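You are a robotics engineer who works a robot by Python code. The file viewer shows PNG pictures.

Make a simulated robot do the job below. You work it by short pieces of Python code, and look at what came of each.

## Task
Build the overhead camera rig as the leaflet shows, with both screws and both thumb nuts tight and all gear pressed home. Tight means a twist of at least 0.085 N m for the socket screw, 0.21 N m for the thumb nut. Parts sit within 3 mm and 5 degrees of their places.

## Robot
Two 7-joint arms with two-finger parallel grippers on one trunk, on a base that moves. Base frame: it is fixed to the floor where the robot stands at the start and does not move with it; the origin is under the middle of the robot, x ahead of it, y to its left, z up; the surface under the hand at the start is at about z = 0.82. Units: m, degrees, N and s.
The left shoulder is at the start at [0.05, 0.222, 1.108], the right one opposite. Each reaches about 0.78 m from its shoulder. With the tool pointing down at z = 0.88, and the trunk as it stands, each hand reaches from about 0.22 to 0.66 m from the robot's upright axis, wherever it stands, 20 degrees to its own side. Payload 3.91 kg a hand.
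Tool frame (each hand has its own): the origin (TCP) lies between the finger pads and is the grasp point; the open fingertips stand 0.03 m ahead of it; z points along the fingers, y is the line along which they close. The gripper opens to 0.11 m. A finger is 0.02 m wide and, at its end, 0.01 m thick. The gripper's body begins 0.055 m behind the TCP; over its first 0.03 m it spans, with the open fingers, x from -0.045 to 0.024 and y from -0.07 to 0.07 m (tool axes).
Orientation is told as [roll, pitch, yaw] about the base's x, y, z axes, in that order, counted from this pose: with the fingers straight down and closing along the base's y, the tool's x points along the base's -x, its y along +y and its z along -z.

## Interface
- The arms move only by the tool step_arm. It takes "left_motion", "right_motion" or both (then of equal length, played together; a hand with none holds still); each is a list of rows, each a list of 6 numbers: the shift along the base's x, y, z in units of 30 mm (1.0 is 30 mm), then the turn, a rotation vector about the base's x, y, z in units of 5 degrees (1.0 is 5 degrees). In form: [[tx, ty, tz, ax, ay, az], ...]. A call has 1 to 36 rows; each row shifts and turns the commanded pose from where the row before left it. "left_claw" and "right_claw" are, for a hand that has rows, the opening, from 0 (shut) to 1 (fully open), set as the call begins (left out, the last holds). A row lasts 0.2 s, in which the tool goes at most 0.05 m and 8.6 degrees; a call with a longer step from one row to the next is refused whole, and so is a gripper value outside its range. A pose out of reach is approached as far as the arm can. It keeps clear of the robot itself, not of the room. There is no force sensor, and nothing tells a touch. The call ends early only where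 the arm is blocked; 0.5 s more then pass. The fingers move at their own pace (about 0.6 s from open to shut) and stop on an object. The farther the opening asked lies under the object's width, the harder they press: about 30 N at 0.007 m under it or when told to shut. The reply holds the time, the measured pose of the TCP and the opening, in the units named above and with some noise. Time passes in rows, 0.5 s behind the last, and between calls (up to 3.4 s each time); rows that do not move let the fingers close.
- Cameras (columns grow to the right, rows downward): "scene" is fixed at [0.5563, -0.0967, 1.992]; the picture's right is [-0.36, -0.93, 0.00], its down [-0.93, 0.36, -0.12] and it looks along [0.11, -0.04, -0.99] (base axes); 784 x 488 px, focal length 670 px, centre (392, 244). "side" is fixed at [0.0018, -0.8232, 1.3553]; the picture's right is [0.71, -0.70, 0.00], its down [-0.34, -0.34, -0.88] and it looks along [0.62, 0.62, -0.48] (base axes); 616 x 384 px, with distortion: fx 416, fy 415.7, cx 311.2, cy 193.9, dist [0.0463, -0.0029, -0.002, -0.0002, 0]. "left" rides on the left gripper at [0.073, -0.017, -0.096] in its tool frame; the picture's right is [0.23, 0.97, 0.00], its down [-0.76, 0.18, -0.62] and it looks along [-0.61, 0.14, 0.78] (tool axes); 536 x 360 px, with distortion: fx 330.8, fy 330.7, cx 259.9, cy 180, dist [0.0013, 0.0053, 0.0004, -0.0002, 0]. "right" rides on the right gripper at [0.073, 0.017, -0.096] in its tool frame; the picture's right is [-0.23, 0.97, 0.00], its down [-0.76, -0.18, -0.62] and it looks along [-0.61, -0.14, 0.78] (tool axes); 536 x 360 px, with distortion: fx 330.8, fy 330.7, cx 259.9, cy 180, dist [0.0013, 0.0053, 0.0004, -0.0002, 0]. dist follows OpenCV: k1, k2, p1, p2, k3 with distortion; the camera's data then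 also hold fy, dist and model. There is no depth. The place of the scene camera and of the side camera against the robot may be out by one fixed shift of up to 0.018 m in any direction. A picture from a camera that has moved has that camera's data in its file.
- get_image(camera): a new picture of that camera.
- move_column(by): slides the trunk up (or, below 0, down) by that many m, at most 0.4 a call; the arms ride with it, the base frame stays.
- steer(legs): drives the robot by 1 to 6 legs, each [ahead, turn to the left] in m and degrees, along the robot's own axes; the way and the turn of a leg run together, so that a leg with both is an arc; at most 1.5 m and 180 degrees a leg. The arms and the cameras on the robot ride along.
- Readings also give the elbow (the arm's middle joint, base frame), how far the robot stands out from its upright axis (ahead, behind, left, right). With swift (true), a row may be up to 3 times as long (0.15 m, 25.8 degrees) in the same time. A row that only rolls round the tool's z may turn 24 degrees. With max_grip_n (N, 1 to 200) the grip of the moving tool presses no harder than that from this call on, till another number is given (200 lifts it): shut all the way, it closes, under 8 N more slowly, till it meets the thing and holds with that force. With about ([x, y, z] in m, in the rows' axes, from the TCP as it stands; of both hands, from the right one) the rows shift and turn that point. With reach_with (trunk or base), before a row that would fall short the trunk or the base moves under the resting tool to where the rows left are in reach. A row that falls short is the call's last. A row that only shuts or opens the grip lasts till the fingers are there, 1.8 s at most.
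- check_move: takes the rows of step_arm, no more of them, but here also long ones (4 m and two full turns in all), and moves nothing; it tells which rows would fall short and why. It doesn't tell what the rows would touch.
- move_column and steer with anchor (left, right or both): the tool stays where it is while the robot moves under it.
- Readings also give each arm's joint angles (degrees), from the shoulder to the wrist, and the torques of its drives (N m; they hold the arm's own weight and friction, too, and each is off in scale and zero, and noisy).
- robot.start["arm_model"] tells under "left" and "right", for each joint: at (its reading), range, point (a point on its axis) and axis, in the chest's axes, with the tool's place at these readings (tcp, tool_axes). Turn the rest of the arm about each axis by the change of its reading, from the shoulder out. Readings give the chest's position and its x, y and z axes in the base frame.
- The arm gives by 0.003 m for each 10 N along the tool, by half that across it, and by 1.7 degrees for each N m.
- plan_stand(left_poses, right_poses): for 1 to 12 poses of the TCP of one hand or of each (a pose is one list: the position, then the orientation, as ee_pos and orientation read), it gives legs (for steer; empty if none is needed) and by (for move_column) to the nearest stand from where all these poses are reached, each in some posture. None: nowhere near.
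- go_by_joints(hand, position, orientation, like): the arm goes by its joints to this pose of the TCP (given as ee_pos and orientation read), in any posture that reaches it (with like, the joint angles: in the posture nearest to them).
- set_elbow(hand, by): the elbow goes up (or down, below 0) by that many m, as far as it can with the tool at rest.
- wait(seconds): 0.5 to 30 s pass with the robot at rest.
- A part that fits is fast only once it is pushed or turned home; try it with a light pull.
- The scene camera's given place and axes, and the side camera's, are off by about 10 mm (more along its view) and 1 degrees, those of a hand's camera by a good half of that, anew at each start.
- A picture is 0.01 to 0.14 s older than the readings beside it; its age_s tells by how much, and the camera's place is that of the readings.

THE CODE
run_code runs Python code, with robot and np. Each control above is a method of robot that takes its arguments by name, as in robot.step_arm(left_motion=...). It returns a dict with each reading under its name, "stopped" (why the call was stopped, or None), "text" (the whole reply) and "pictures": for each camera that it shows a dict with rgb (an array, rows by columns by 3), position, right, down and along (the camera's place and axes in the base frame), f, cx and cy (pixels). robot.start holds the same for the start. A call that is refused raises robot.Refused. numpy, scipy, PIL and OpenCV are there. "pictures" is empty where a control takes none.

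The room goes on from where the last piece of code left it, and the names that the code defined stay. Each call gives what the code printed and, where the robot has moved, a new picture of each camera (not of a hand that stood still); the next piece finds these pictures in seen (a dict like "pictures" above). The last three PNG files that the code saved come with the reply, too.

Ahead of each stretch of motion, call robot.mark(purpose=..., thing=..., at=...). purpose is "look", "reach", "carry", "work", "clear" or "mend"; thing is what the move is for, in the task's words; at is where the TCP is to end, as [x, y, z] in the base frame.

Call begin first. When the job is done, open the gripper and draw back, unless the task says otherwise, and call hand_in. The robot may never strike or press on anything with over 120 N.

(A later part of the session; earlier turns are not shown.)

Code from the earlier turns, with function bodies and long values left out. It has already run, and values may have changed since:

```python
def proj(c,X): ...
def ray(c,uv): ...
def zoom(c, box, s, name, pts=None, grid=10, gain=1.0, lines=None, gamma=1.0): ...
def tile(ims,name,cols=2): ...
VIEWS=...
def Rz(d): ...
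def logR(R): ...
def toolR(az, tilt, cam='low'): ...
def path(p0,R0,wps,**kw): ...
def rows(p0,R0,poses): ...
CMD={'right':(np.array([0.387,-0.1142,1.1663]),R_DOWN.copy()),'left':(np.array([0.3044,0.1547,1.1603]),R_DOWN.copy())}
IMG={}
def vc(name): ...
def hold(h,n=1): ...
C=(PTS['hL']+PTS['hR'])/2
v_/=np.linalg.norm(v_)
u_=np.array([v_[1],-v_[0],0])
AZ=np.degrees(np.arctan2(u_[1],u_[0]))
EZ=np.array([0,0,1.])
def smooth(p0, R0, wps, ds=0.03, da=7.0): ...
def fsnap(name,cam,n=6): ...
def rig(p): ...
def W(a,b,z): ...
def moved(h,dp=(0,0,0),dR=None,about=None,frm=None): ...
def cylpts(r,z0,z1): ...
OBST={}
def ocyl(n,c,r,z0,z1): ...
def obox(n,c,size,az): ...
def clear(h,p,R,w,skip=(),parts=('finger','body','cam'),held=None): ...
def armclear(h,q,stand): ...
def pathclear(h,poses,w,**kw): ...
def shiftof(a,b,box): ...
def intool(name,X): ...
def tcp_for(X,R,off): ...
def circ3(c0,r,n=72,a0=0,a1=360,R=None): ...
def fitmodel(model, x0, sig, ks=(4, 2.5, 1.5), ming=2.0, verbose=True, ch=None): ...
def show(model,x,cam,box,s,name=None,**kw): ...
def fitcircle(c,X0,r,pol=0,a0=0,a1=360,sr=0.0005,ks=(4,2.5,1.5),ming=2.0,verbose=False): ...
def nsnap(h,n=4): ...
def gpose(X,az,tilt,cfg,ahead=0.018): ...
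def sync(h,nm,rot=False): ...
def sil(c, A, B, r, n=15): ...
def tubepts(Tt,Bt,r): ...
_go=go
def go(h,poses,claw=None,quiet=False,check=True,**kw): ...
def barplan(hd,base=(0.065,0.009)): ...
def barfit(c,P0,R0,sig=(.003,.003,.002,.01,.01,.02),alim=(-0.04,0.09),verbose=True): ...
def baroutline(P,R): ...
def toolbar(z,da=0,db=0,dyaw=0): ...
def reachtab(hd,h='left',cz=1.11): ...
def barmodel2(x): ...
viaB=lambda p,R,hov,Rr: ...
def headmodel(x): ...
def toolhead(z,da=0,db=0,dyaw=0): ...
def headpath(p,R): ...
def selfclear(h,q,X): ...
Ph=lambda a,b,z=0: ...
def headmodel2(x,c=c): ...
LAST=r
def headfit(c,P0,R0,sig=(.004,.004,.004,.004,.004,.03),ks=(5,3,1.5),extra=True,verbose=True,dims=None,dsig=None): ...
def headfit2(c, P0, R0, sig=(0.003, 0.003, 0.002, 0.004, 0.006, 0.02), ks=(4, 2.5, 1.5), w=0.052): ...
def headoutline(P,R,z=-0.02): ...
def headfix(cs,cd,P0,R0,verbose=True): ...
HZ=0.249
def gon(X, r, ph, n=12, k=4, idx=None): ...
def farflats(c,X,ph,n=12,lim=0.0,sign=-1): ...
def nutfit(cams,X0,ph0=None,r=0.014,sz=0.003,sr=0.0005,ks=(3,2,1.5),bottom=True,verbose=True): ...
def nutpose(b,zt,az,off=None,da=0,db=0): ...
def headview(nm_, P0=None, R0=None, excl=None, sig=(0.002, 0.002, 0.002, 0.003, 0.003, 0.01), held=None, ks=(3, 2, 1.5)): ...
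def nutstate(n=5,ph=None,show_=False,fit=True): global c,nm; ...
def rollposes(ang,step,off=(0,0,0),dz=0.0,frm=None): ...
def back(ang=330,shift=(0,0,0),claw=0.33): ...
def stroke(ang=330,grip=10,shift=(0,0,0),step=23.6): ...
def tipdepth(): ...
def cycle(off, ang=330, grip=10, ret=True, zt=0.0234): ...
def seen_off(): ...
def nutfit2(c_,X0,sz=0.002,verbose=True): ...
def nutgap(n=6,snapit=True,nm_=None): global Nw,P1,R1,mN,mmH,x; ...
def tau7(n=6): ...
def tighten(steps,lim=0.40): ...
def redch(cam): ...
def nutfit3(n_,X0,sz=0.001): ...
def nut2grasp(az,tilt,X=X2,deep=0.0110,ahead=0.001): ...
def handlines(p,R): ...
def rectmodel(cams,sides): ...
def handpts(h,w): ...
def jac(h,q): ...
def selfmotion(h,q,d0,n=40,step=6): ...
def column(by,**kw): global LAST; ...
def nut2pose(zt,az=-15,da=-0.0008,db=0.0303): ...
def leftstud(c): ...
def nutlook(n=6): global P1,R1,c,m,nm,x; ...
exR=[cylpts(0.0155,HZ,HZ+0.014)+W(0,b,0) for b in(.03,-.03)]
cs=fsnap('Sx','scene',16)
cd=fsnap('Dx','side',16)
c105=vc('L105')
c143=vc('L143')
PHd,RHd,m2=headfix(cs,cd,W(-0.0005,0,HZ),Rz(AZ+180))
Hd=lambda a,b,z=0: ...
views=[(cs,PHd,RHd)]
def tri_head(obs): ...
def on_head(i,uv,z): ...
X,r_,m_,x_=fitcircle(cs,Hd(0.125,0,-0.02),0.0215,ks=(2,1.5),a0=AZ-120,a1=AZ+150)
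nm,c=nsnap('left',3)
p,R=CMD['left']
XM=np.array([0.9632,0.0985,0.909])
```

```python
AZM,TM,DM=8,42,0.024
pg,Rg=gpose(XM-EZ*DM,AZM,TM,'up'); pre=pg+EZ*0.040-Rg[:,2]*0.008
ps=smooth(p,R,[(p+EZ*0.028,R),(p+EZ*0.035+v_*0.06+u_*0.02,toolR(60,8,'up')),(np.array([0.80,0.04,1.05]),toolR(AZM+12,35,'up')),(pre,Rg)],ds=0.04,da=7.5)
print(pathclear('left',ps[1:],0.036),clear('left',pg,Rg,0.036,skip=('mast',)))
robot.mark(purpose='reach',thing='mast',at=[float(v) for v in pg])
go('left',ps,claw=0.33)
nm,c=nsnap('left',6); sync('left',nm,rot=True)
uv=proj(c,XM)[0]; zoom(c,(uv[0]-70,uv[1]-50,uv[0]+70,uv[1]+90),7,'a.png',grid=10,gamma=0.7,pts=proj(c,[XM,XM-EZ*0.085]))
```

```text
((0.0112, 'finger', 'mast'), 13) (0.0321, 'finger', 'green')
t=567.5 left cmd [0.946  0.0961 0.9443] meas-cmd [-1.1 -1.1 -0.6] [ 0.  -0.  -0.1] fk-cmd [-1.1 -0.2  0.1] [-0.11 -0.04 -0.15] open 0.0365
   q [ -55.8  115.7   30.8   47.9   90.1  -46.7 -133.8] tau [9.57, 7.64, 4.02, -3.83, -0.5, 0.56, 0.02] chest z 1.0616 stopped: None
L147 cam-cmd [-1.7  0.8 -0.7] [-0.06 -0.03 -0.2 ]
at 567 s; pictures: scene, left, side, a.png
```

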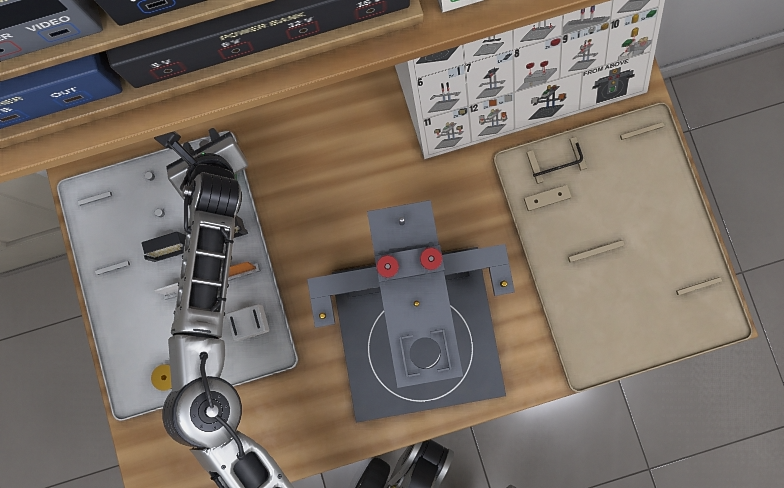

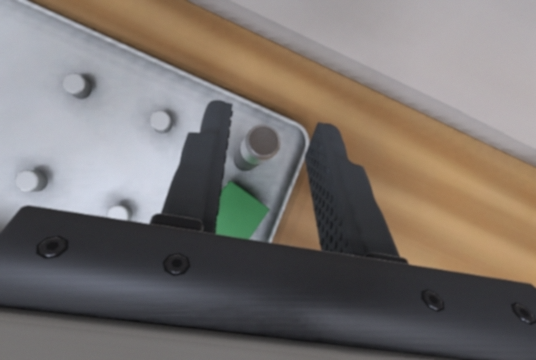

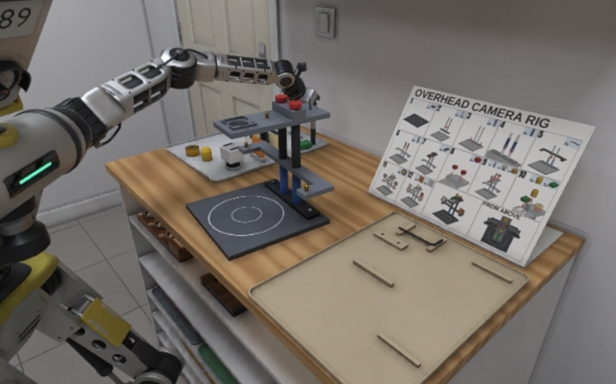

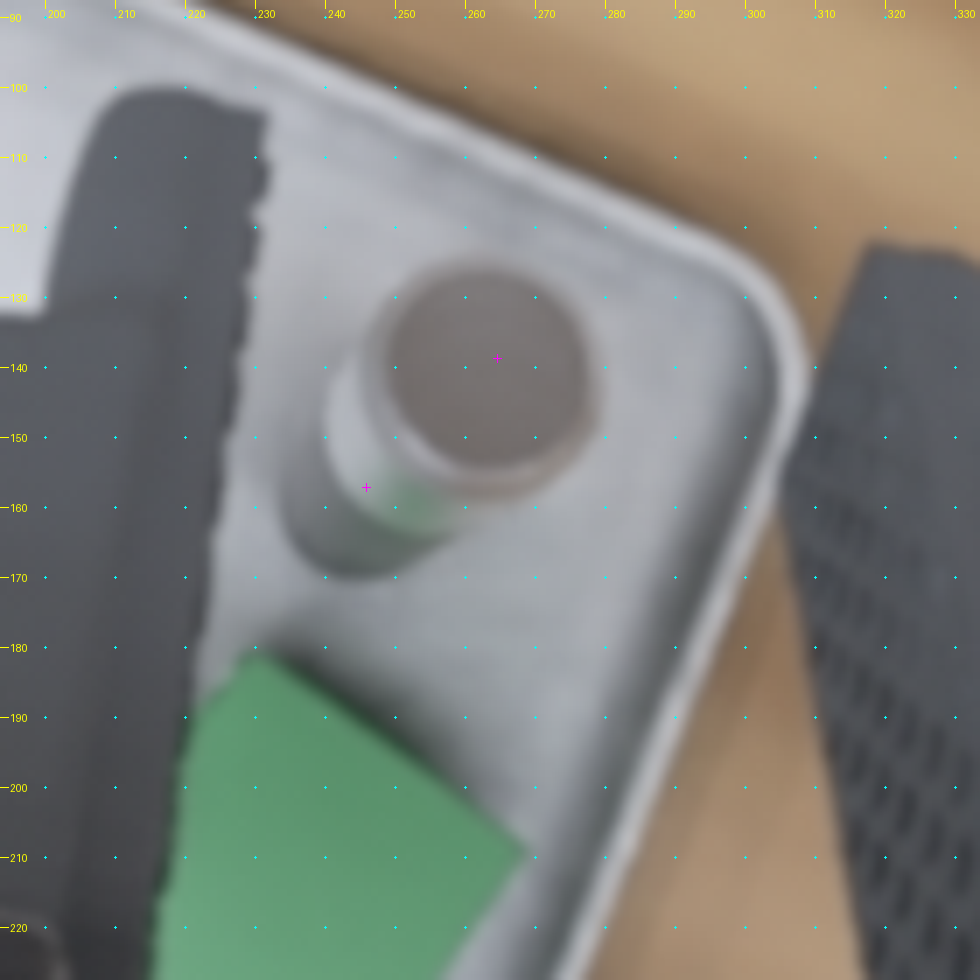

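```python
def mastfit(n_,top,L=0.0855,sz=0.001,rt=0.0068,ro=0.0080,bottom=True):
    c_=vc(n_); w=c_['position']-top; a0=np.degrees(np.arctan2(w[1],w[0]))
    def m(x):
        T=x[:3]; B=T+[x[3],x[4],-L]; o=[(c_,circ3(T,x[5],50),0)]
        if bottom: o+=[(c_,circ3(B,x[6],24,a0-70,a0+70),0)]+[(c_,s_,0) for s_ in sil(c_,T+(B-T)*0.45,T+(B-T)*0.95,x[6])]
        return o
    x=fitmodel(m,[*top,0,0,rt,ro],[.003,.003,sz,.002,.002,.0005,.0005],ks=(4,2.5,1.5),ming=1.0); print('mast',np.round(x*1000,2)); return x,m,c_
x,m,c_=mastfit(nm,XM+[-0.0005,0.0008,0],sz=0.0005); XM=x[:3].copy(); RT,ROM=x[5],x[6]
pg,Rg=gpose(XM-EZ*DM,AZM,TM,'up')
go('left',path(*CMD['left'],[(pg+EZ*0.02,Rg),(pg,Rg,dict(ds=0.008))],ds=0.013))
nm,c=nsnap('left',6); x,m,c_=mastfit(nm,XM,rt=RT,ro=ROM); Mt=intool(nm,x[:3]); Mb=intool(nm,x[:3]+[x[3],x[4],-0.0855]); print(Mt,Mb)
show(m,x,c_,(190,70,330,210),7,'a.png',grid=0,gamma=0.7)
```

```text
fit n 102 / 104 inl 86 med 0.24 sd [0.13 0.09 0.5  0.23 0.14 0.06 0.14]
mast [962.42  98.89 909.03  -0.76  -0.27   7.19   8.79]
t=568.9 left cmd [0.9505 0.0972 0.8984] meas-cmd [ 0.7 -1.6  0.1] [-0.15 -0.02 -0.13] fk-cmd [0.  0.7 1.2] [-0.15 -0.13  0.04] open 0.0365
   q [ -64.8  117.3   29.4   44.7   95.2  -39.4 -132.4] tau [10.31, 4.76, 3.45, -4.21, -0.52, 0.56, 0.01] chest z 1.0651 stopped: None
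L148 cam-cmd [-0.5  0.1  1.6] [-0.21 -0.11 -0.02]
fit n 94 / 104 inl 78 med 0.21 sd [0.24 0.17 0.99 0.17 0.14 0.08 0.11]
mast [962.28  98.5  909.     0.32   0.61   7.92   9.03]
[0.0152 0.0001 0.0007] [-0.0418 -0.0007  0.0645]
at 569 s; pictures: scene, left, side, a.png
```

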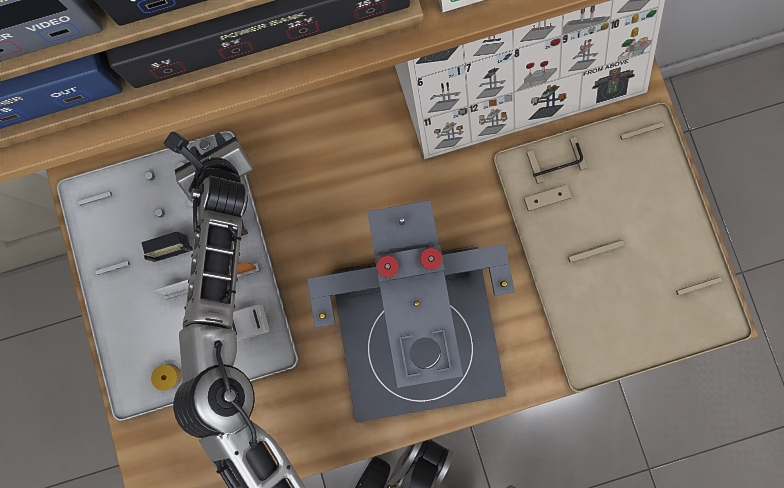

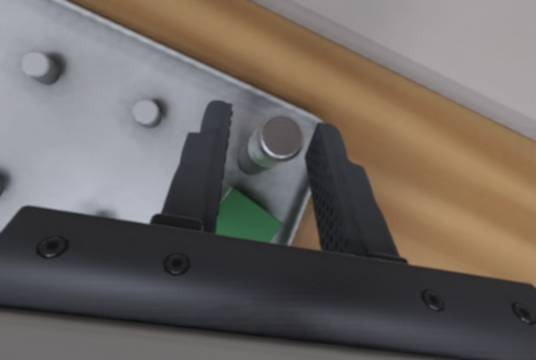

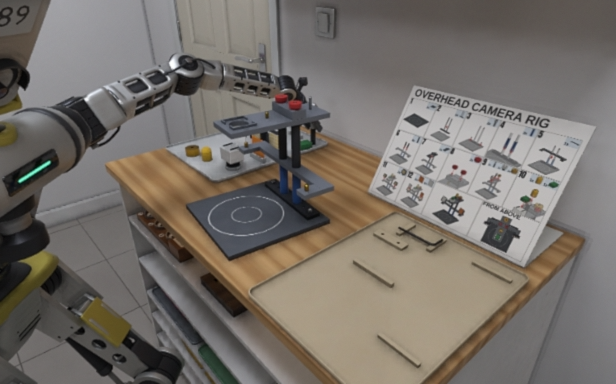

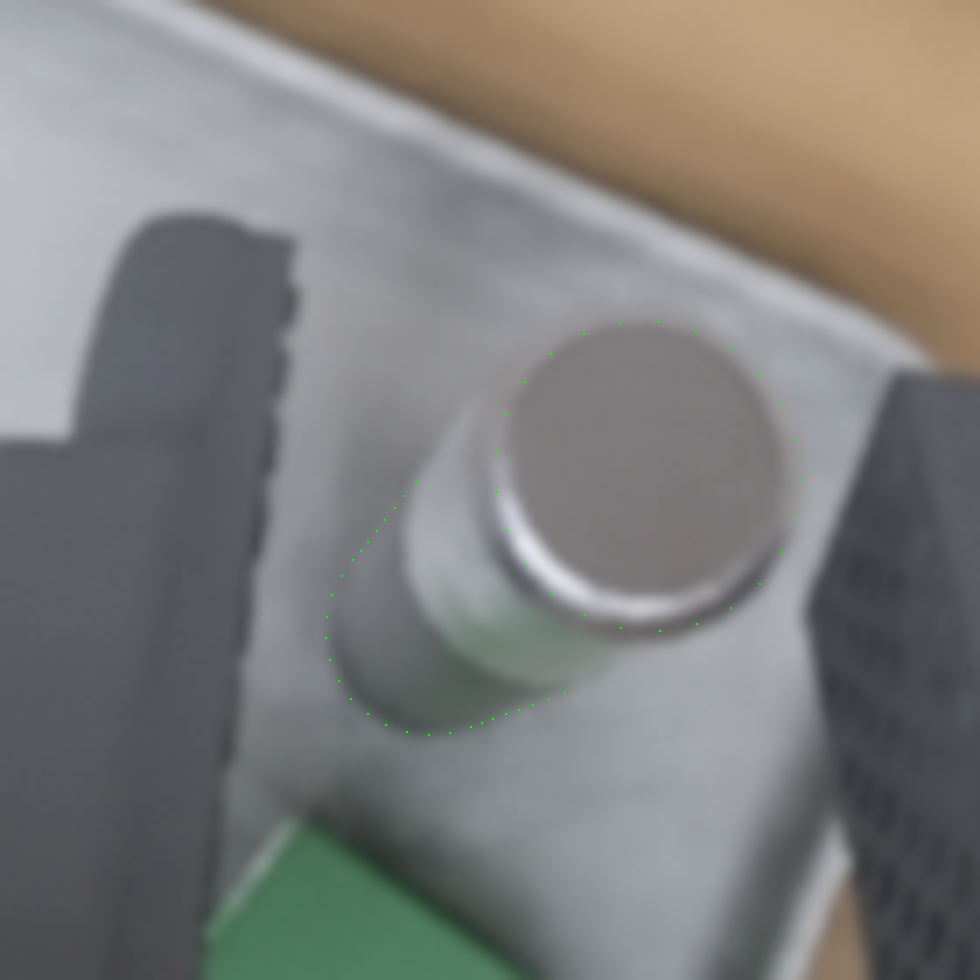

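```python
B_=x[:3]+[x[3],x[4],-0.0855]; T_=np.r_[(B_[:2]+XM[:2])/2,0.909]; B_=np.r_[(B_[:2]*2+XM[:2])/3,0.8235]
Mt,Mb=intool(nm,T_),intool(nm,B_); Mt[1]=Mb[1]=0.0001; tlM=np.degrees(np.arccos(-VIEWS[nm]['R'][2,2])); print(Mt,Mb,tlM)
go('left',hold('left'),claw=0,max_grip_n=200); assert 0.015<LAST['left_opening']<0.0195
sync('left',nm,rot=True); del OBST['mast']; p,R=CMD['left']
SM=W(-0.0565,0.0003,HZ-0.0075)
Rv=toolR(-22,tlM,'up'); hov=tcp_for(SM+EZ*0.010,Rv,Mb); heldM=tubepts(Mt,Mb,0.009)
ps=smooth(p,R,[(p+EZ*0.028,R),(p+[-0.04,-0.01,0.11],R),(np.array([0.72,0.03,1.16]),toolR(-8,tlM,'up')),(hov+v_*0.07+EZ*0.02,Rv),(hov,Rv)],ds=0.036)
cl=pathclear('left',ps[1:],0.018,held=heldM,skip=('trayL','table')); print(len(ps),cl); assert cl[0][0]>0.008
robot.mark(purpose='carry',thing='mast',at=[float(v) for v in hov-EZ*0.0225])
go('left',ps)
nm,c=nsnap('left',6); V=VIEWS[nm]; cd=fsnap('Dx','side',12); cs=fsnap('Sx','scene',8)
P1,R1,mm=headview(nm,W(-0.0007,0.0003,HZ),Rz(AZ+180),held=heldM,excl=exR,sig=(.002,.002,.001,.003,.003,.005),ks=(5,3,1.5))
Bw=V['p']+V['R']@Mb; Tw=V['p']+V['R']@Mt; print('bottom vs stud (head axes)',(Bw-P1)@R1-[0.056,0,-0.0075],'lean',(Tw-Bw)@R1)
show(*mm,(100,0,450,240),4,'a.png',grid=0,gamma=0.7,pts=proj(c,[Tw,Bw]))
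zoom(cd,(235,55,305,130),13,'b.png',grid=5,gamma=0.8,pts=proj(cd,[Tw,Bw,Hd(0.056,0,-0.0075)]))
```

```text
[0.0154 0.0001 0.0009] [-0.0418  0.0001  0.0644] 42.063231194112916
t=569.5 left cmd [0.9505 0.0972 0.8984] meas-cmd [ 0.7 -1.5  0.5] [-0.15 -0.02 -0.13] fk-cmd [0.  0.7 1.2] [-0.15 -0.13  0.04] open 0.0172
   q [ -64.8  117.3   29.4   44.7   95.2  -39.4 -132.4] tau [9.59, 5.44, 3.63, -4.41, -0.42, 0.45, 0.0] chest z 1.0651 stopped: None
17 ((0.011, 'held', 'headstud'), 15)
t=573.4 left cmd [ 0.5692 -0.1225  1.1587] meas-cmd [-0.5  1.4 -0.5] [-0.08 -0.01 -0.07] fk-cmd [-0.5  2.   0.4] [-0.06 -0.07 -0.03] open 0.0172
   q [  -6.3  132.2   37.6  114.9   99.   -80.1 -105.3] tau [6.27, 4.76, 4.77, -5.06, -0.88, 0.33, 0.05] chest z 1.0651 stopped: None
L149 cam-cmd [-1.6  4.4 -0.8] [-0.1  -0.04 -0.04]
fit n 67 / 67 inl 65 med 0.08 sd [0.17 0.09 0.48 2.93 3.45 1.52]
head in view [ -0.82   0.81 247.96] [-0.04  0.06  0.09]
bottom vs stud (head axes) [ 0.0009 -0.0018  0.0108] lean [ 0.0002 -0.      0.0855]
at 573 s; pictures: scene, left, side, a.png, b.png
```

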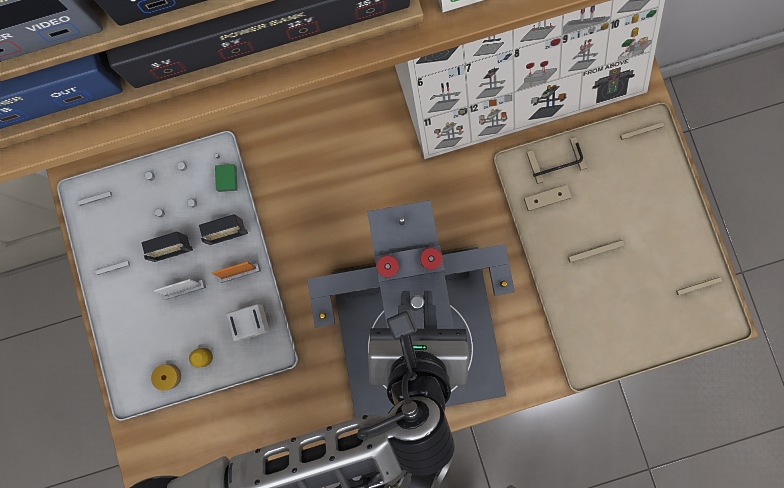

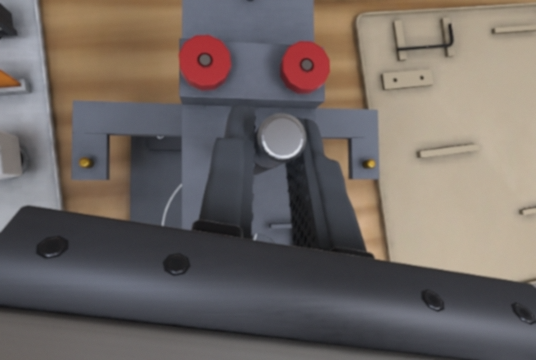

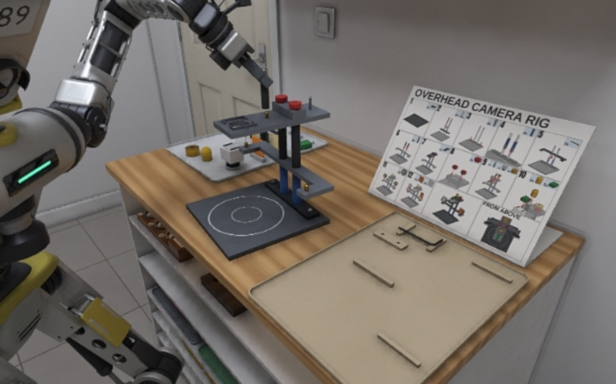

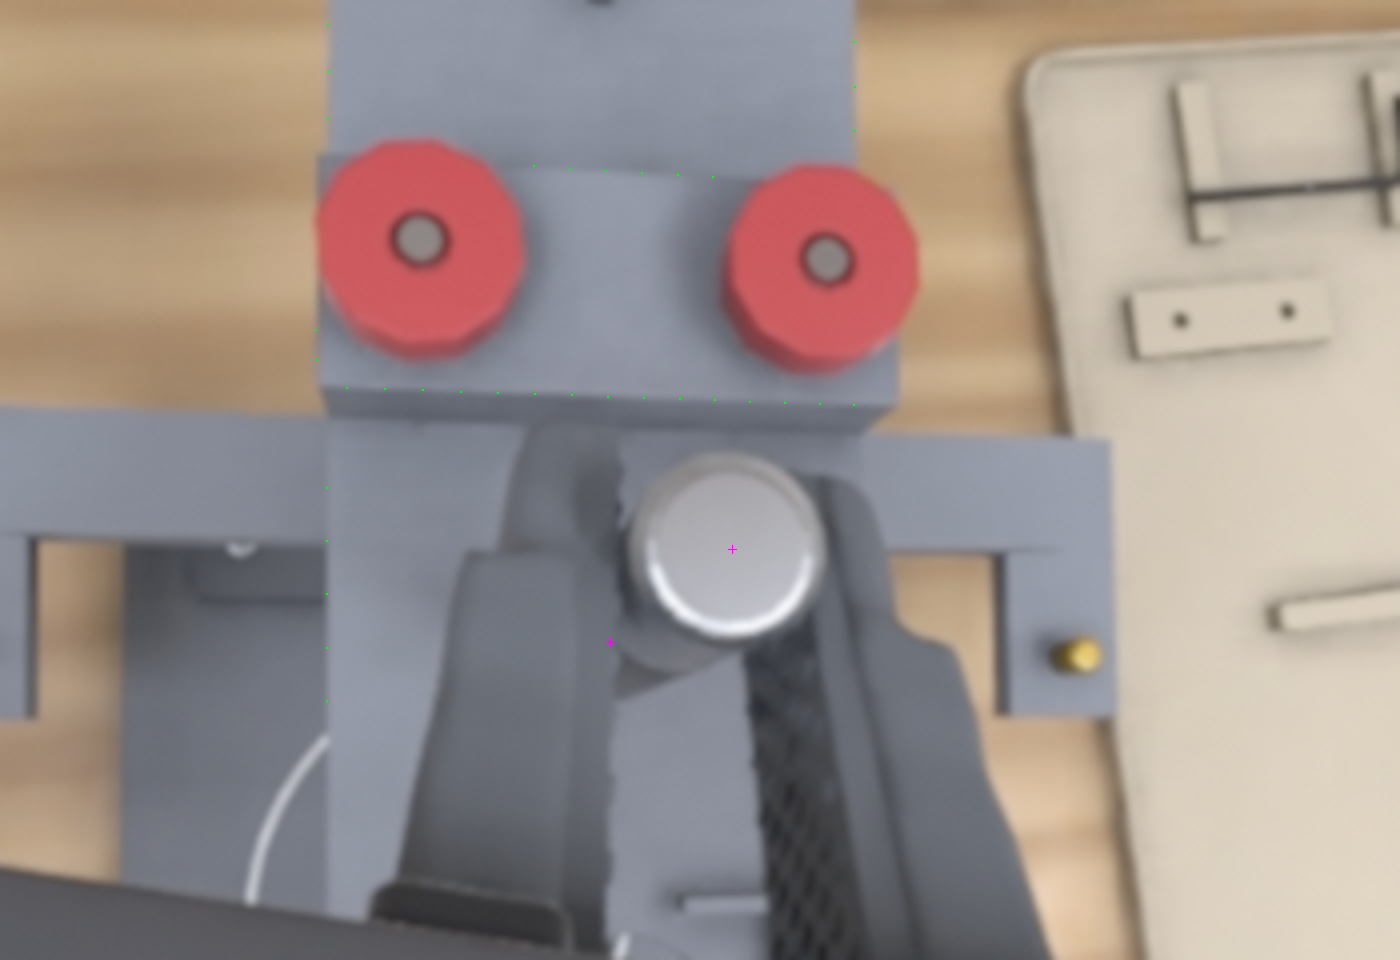

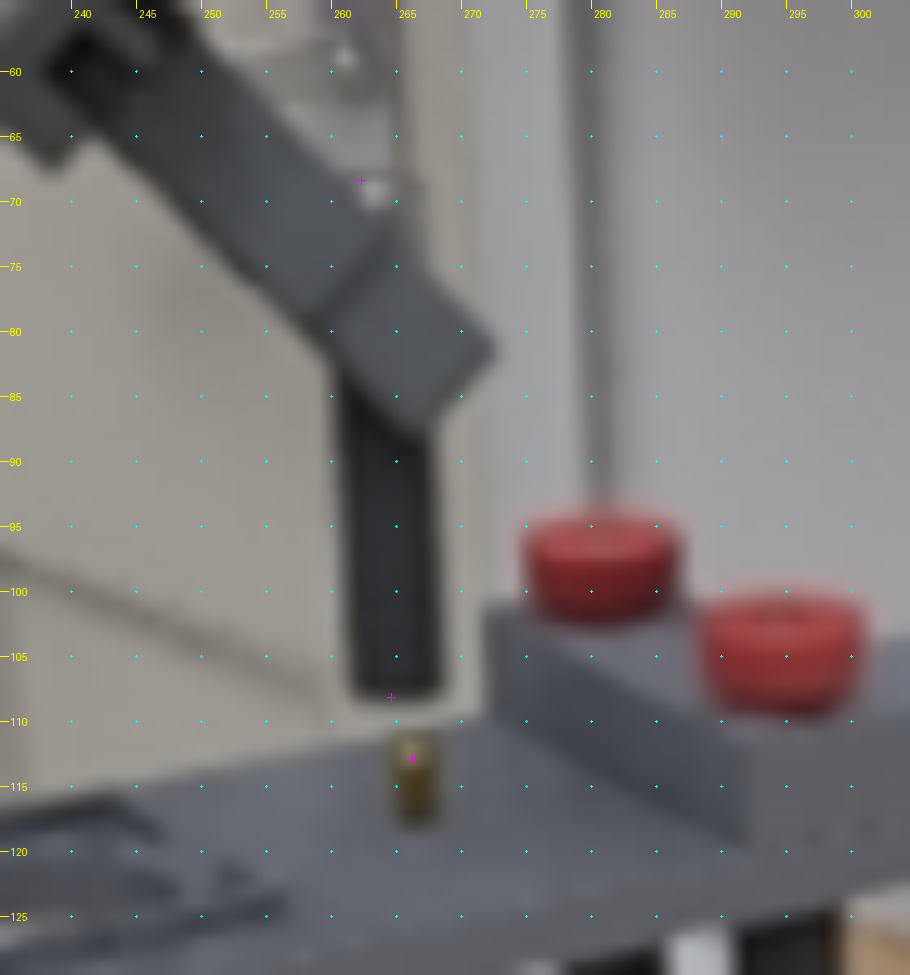

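```python
def mastrel(n=6):
    global nm,c,P1,R1,Bw,Tw
    nm,c=nsnap('left',n); V=VIEWS[nm]; Bw=V['p']+V['R']@Mb; Tw=V['p']+V['R']@Mt
    P1,R1,mm=headview(nm,W(-0.0007,0.0003,HZ),Rz(AZ+180),held=heldM,excl=exR,sig=(.002,.002,.001,.002,.002,.005),ks=(5,3,1.5))
    d=(Bw-P1)@R1-[0.056,0,-0.0075]; print('bottom vs stud top',d,'tau',LAST['left_joint torques'],'z err',V['p'][2]-CMD['left'][0][2]); return d
d=(Bw-P1)@R1-[0.056,0,-0.0075]
go('left',path(*CMD['left'],[moved('left',-R1@[d[0],d[1],0]-EZ*0.008)],ds=0.004))
d=mastrel(); cd=fsnap('Dx','side',12); M0=nm
zoom(cd,(250,90,285,125),24,'b.png',grid=5,gamma=0.8)
```

```text
t=574.3 left cmd [ 0.5697 -0.1245  1.1507] meas-cmd [ 0.8 -0.3  0. ] [-0.08 -0.01 -0.07] fk-cmd [0.7 1.1 0.6] [-0.12 -0.1   0.05] open 0.0172
   q [  -7.1  132.2   37.1  115.6   98.   -79.1 -104.2] tau [6.12, 4.33, 4.41, -5.04, -0.88, 0.27, -0.03] chest z 1.0651 stopped: None
L150 cam-cmd [ 0.8  3.1 -0.7] [-0.09  0.03  0.06]
fit n 67 / 67 inl 67 med 0.06 sd [0.14 0.08 0.4  1.97 2.08 1.43]
head in view [ -0.45   0.45 248.42] [-0.02  0.02  0.09]
bottom vs stud top [-0.0015  0.0006  0.0026] tau [6.12, 4.33, 4.41, -5.04, -0.88, 0.27, -0.03] z err 2.07129185378907e-05
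at 574 s; pictures: scene, left, side, b.png
```

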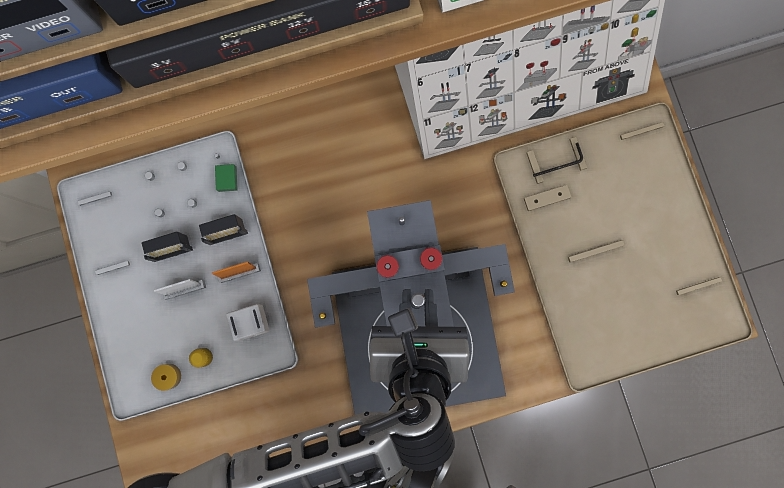

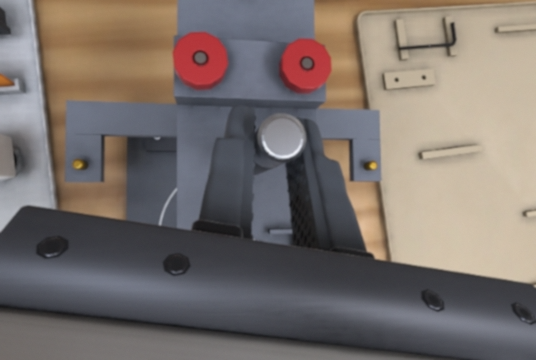

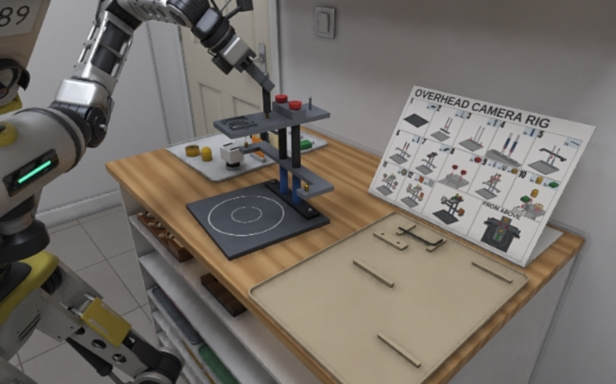

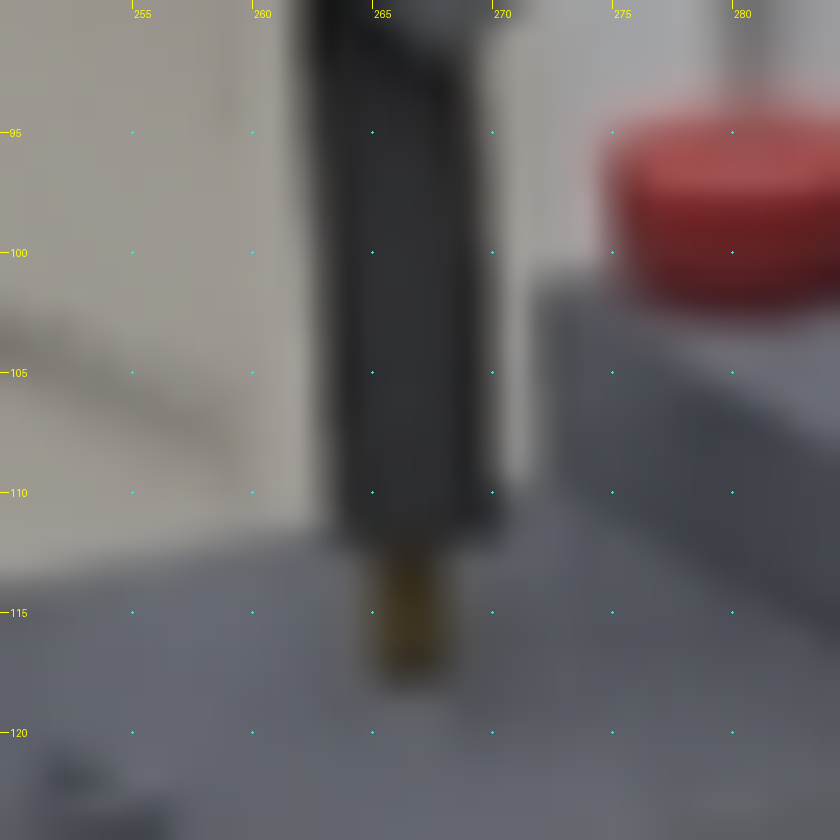

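```python
dxy=-R1@[-0.0010,0.0004,0]
go('left',path(*CMD['left'],[moved('left',dxy-EZ*0.001),moved('left',dxy-EZ*0.0085)],ds=0.002))
d=mastrel(); print(shiftof(IMG[M0],IMG[nm],(258,112,304,160)))
cd=fsnap('Dx','side',12); zoom(cd,(250,90,285,125),24,'b.png',grid=5,gamma=0.8)
```

```text
t=575.6 left cmd [ 0.5688 -0.1239  1.1422] meas-cmd [ 1.5 -1.1 -1.3] [-0.08 -0.01 -0.07] fk-cmd [ 0.5  0.7 -0. ] [-0.13 -0.08 -0.04] open 0.0172
   q [  -7.3  131.7   36.5  117.2   97.   -78.4 -102.9] tau [6.11, 4.35, 4.46, -5.15, -0.85, 0.22, 0.01] chest z 1.0651 stopped: None
L151 cam-cmd [-0.7  1.9 -0.5] [-0.16  0.04 -0.06]
fit n 62 / 63 inl 60 med 0.11 sd [0.24 0.09 0.64 1.96 1.99 1.51]
head in view [ -0.12   0.08 246.95] [0.01 0.   0.04]
bottom vs stud top [-0.      0.0008 -0.005 ] tau [6.11, 4.35, 4.46, -5.15, -0.85, 0.22, 0.01] z err -0.00059199971096624
[-0.0131 -0.0036]
at 576 s; pictures: scene, left, side, b.png
```

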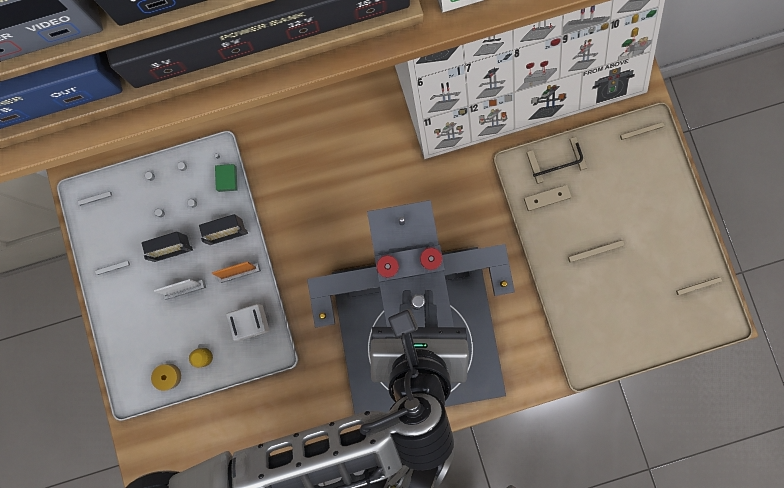

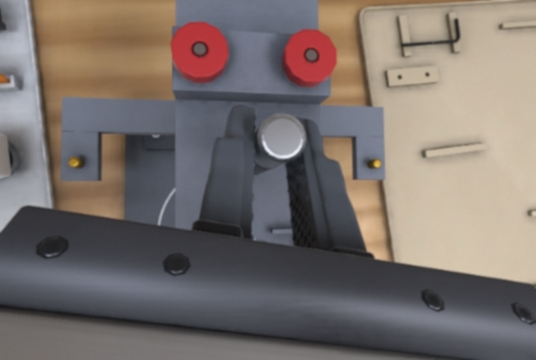

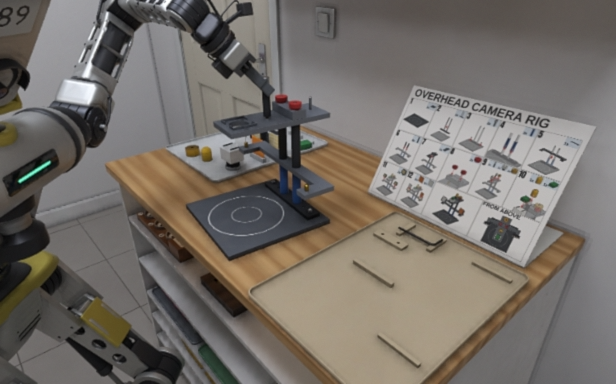

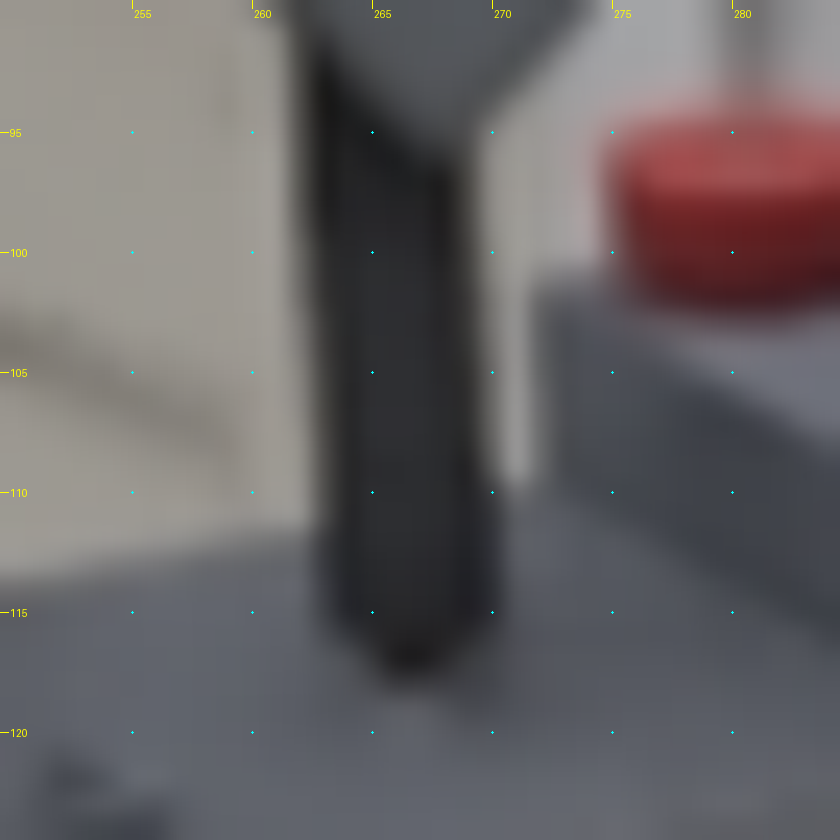

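```python
def zforce(h='left'):
    # least-squares force at the TCP from the joint torques (rough; compare differences only)
    q=np.array(LAST[h+'_joint angles']); J=jac(h,q); return np.linalg.lstsq(J[:3].T,np.array(LAST[h+'_joint torques']),rcond=None)[0]
F0=zforce(); print(F0)
for dz in(0.006,0.0025,0.0025):
    go('left',path(*CMD['left'],[moved('left',-EZ*dz)],ds=0.0015),quiet=True)
    d=mastrel(); print('   F',zforce()-F0,'slip',shiftof(IMG[M0],IMG[nm],(258,112,304,160)),'TCP z',rig(VIEWS[nm]['p'])[2])
cd=fsnap('Dx','side',12); zoom(cd,(250,90,285,125),24,'b.png',grid=5,gamma=0.8)
```

```text
[-0.6729 -2.387  17.4881]
L152 cam-cmd [ 0.4  1.1 -0.1] [-0.15 -0.01 -0.  ]
fit n 59 / 59 inl 58 med 0.09 sd [0.25 0.11 0.65 1.99 2.03 1.91]
head in view [ -0.07   0.27 247.34] [-0.01  0.01  0.15]
bottom vs stud top [ 0.0001  0.0004 -0.0109] tau [6.91, 4.56, 4.56, -5.0, -1.01, 0.35, -0.04] z err -2.1054507078011042e-05
   F [-0.9254  1.1221  1.2552] slip [-0.0829 -0.0131] TCP z 304.82
L153 cam-cmd [0.6 1.  2.8] [-0.26 -0.12  0.02]
fit n 58 / 58 inl 57 med 0.08 sd [0.25 0.11 0.64 1.99 2.03 1.9 ]
head in view [ -0.02   0.18 247.82] [-0.01  0.01  0.15]
bottom vs stud top [ 0.      0.0004 -0.0111] tau [5.08, 4.14, 3.29, -3.52, -0.29, 0.27, 0.0] z err 0.0026416764704433326
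   F [-1.8259  1.2883 -3.8971] slip [-0.0971 -0.034 ] TCP z 304.98
L154 cam-cmd [-0.7  2.4  4.8] [-0.31 -0.21  0.01]
fit n 57 / 57 inl 56 med 0.07 sd [0.25 0.11 0.64 2.   2.03 1.98]
head in view [ -0.39   0.57 247.73] [-0.01  0.01  0.19]
bottom vs stud top [-0.0001  0.0004 -0.0113] tau [2.67, 3.69, 2.14, -1.79, 0.55, 0.2, 0.03] z err 0.004816283545990618
   F [ -3.012    0.3365 -10.0986] slip [-0.0758 -0.0804] TCP z 304.65
at 578 s; pictures: scene, left, side, b.png
```

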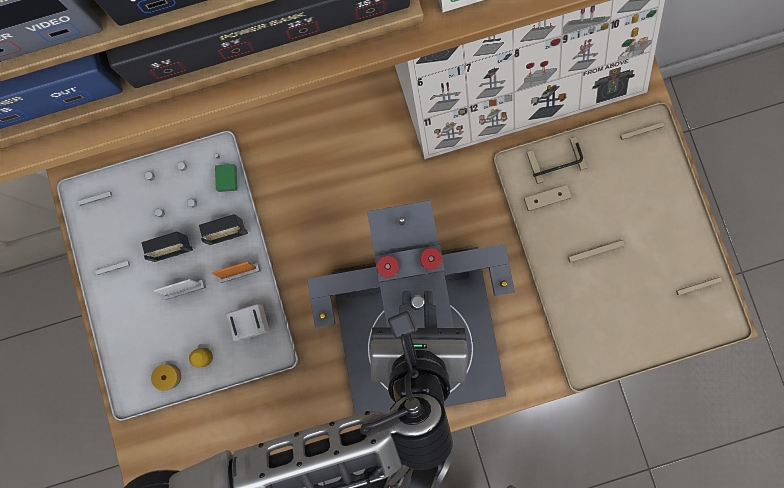

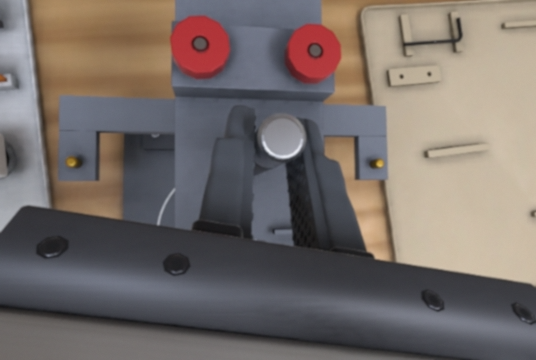

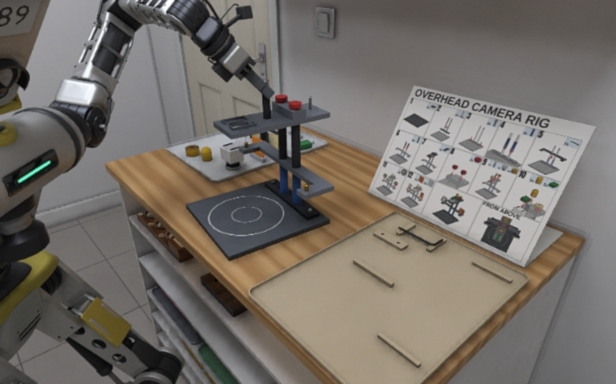

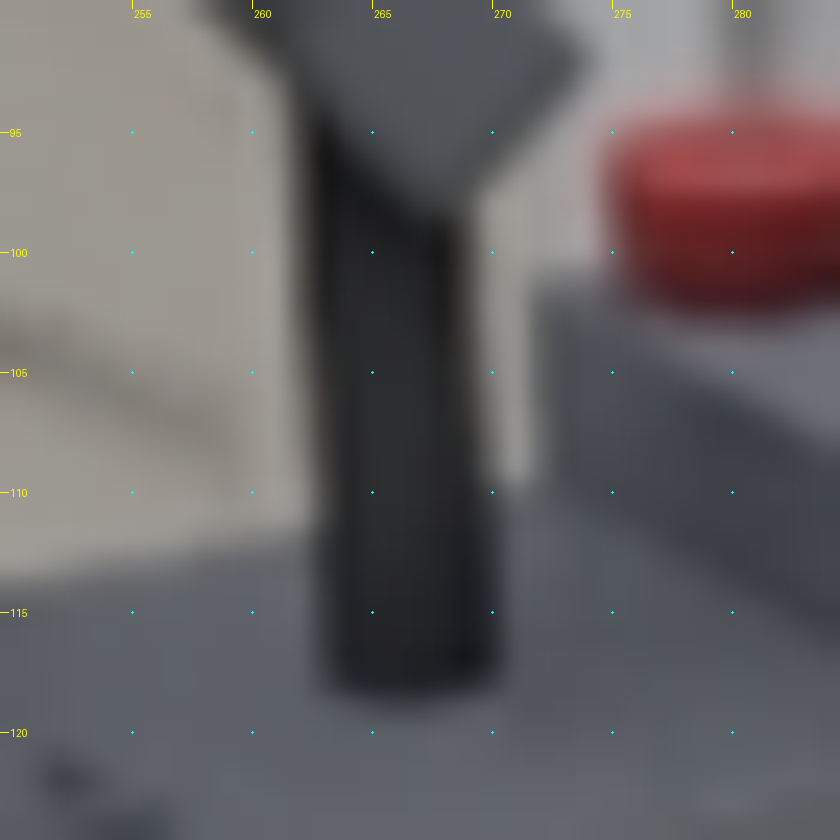

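```python
import inspect
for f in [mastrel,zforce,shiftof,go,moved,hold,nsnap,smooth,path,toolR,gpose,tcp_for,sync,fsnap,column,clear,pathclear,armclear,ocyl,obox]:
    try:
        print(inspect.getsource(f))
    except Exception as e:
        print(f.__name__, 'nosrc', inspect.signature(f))
print(CMD['left'][0], F0, M0)
print(list(OBST.keys()))
```

```text
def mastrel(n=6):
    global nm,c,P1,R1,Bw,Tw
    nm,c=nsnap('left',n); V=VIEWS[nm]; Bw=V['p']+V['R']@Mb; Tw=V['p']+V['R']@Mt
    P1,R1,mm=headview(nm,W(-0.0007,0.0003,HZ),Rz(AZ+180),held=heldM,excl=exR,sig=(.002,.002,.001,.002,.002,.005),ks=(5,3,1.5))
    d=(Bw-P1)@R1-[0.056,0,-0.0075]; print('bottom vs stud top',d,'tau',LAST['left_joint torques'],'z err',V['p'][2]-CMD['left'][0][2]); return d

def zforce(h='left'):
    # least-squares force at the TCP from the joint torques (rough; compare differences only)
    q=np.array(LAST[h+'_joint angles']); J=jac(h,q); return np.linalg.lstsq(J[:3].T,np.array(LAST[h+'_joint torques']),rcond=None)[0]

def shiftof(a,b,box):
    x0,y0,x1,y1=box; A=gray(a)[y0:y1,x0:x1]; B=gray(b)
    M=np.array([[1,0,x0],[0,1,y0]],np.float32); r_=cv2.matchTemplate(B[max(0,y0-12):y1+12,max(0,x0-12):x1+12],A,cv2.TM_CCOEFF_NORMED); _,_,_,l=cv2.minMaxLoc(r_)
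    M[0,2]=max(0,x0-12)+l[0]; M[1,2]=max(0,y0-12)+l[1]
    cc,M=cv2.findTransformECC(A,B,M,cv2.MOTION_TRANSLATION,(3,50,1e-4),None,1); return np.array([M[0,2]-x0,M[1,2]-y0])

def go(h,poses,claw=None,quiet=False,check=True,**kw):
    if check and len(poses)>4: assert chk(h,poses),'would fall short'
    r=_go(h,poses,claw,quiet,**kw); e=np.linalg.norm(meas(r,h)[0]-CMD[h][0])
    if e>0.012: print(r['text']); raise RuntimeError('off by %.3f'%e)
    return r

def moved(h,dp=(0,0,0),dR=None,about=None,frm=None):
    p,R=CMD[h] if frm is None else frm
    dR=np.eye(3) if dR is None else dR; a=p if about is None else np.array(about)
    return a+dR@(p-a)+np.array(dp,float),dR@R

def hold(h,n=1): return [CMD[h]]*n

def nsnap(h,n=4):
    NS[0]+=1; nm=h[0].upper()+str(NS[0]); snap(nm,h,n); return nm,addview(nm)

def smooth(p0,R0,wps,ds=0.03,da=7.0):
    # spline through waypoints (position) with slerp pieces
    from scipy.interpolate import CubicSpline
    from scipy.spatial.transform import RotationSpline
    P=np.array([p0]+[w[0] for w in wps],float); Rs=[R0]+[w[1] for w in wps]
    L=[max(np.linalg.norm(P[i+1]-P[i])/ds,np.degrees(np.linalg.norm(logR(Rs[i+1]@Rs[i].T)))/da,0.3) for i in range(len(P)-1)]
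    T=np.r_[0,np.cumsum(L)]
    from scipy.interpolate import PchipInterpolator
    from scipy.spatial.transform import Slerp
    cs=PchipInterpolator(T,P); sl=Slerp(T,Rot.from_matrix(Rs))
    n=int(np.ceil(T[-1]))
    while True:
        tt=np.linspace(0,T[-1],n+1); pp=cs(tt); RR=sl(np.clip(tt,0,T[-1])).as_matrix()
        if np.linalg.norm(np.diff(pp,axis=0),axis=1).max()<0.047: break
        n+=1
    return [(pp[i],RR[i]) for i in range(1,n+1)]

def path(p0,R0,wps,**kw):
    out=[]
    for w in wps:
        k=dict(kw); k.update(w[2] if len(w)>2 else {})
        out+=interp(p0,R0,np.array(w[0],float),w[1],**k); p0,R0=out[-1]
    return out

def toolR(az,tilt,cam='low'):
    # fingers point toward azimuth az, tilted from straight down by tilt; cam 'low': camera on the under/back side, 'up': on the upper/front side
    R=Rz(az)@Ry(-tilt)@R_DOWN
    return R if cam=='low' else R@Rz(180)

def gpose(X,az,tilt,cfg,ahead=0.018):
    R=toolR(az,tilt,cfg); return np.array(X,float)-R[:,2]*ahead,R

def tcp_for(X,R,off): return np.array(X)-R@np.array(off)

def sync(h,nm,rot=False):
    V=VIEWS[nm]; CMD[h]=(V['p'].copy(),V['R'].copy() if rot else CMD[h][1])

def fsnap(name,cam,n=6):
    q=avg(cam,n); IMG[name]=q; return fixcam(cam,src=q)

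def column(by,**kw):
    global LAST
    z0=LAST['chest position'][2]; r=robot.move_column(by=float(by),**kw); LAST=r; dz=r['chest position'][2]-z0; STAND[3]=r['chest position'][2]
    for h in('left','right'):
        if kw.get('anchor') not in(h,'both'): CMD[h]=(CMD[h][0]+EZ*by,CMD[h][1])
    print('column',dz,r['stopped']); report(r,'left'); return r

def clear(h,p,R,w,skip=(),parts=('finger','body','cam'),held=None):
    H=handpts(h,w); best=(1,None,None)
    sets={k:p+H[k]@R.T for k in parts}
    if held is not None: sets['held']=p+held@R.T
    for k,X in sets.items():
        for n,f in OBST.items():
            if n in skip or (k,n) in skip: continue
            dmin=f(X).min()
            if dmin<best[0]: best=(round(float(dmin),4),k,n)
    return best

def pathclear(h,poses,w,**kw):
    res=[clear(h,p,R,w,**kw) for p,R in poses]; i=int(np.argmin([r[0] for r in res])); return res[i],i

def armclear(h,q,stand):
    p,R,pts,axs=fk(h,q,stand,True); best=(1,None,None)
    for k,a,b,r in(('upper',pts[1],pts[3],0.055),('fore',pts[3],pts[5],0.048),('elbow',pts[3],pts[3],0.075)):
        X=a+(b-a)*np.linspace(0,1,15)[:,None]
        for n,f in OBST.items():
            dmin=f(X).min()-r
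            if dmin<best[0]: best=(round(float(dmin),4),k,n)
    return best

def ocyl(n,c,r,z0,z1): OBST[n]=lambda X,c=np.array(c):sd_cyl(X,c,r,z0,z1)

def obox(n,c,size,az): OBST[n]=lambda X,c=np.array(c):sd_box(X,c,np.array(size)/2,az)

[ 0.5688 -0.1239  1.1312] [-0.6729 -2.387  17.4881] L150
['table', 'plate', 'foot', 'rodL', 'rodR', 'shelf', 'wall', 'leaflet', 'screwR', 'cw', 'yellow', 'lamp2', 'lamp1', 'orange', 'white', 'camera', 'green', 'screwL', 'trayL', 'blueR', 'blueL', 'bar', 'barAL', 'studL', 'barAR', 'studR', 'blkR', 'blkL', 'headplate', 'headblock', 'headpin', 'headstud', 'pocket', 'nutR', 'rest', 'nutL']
at 578 s; pictures: none, as the robot has not moved
```

```python
d=mastrel(); print(zforce()-F0)
cs=fsnap('S9a','side',6); 
t1=zoom(c,(180,60,400,260),4,'a.png')
pp=proj(cs,W(-0.056,0,0.26)); print(pp)
zoom(cs,(int(pp[0])-70,int(pp[1])-70,int(pp[0])+70,int(pp[1])+50),7,'b.png')
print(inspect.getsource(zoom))
```

```text
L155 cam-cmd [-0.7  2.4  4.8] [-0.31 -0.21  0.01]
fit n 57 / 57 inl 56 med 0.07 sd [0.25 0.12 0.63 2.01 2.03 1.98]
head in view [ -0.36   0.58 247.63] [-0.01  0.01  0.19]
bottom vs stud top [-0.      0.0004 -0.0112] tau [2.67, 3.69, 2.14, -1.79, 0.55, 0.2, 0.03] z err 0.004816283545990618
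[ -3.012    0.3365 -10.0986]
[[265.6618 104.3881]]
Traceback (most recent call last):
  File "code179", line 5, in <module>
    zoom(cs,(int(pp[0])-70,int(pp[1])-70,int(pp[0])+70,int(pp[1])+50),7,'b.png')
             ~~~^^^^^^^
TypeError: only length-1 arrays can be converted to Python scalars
at 578 s; pictures: a.png
```

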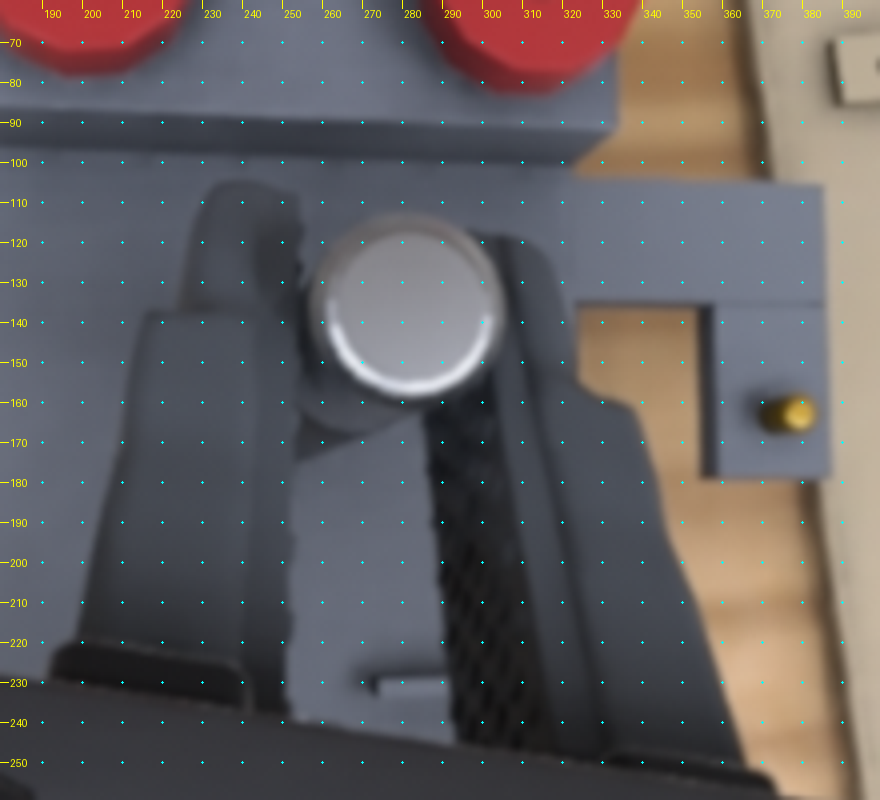

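```python
robot.mark(purpose='work',thing='mast: press home and light pull',at=list(CMD['left'][0]))
r=_go('left',[moved('left',(0,0,-0.002))],None,True)
d=mastrel(); print(zforce()-F0, shiftof(IMG[M0],IMG[nm],(258,112,304,160)))
Mp=nm
p0,R0=CMD['left']
r=_go('left',[(p0+EZ*0.004,R0),(p0+EZ*0.009,R0)],None,True)
d=mastrel(); print(zforce()-F0, shiftof(IMG[M0],IMG[nm],(258,112,304,160)))
```

```text
L156 cam-cmd [0.7 1.3 6.3] [-0.33 -0.6   0.  ]
fit n 61 / 62 inl 61 med 0.11 sd [0.13 0.1  0.33 1.98 2.2  1.91]
head in view [ -0.12   0.07 247.99] [-0.    0.03  0.12]
bottom vs stud top [-0.0005  0.0003 -0.012 ] tau [1.82, 3.3, 1.12, -0.81, 1.13, 0.2, 0.04] z err 0.006378364588365493
[ -3.8115   1.4734 -13.1523] [-0.075  -0.2596]
L157 cam-cmd [-0.8  0.9 -2.3] [-0.25 -0.19  0.05]
fit n 62 / 63 inl 62 med 0.14 sd [0.13 0.1  0.35 2.   2.81 1.94]
head in view [ -0.81   0.21 248.2 ] [-0.01  0.06  0.17]
bottom vs stud top [-0.0005  0.0003 -0.0117] tau [7.12, 5.33, 4.84, -5.69, -0.72, 0.03, -0.09] z err -0.0020301038370975633
[-0.9085  1.1211  2.4307] [-0.0349 -0.344 ]
at 579 s; pictures: scene, side
```

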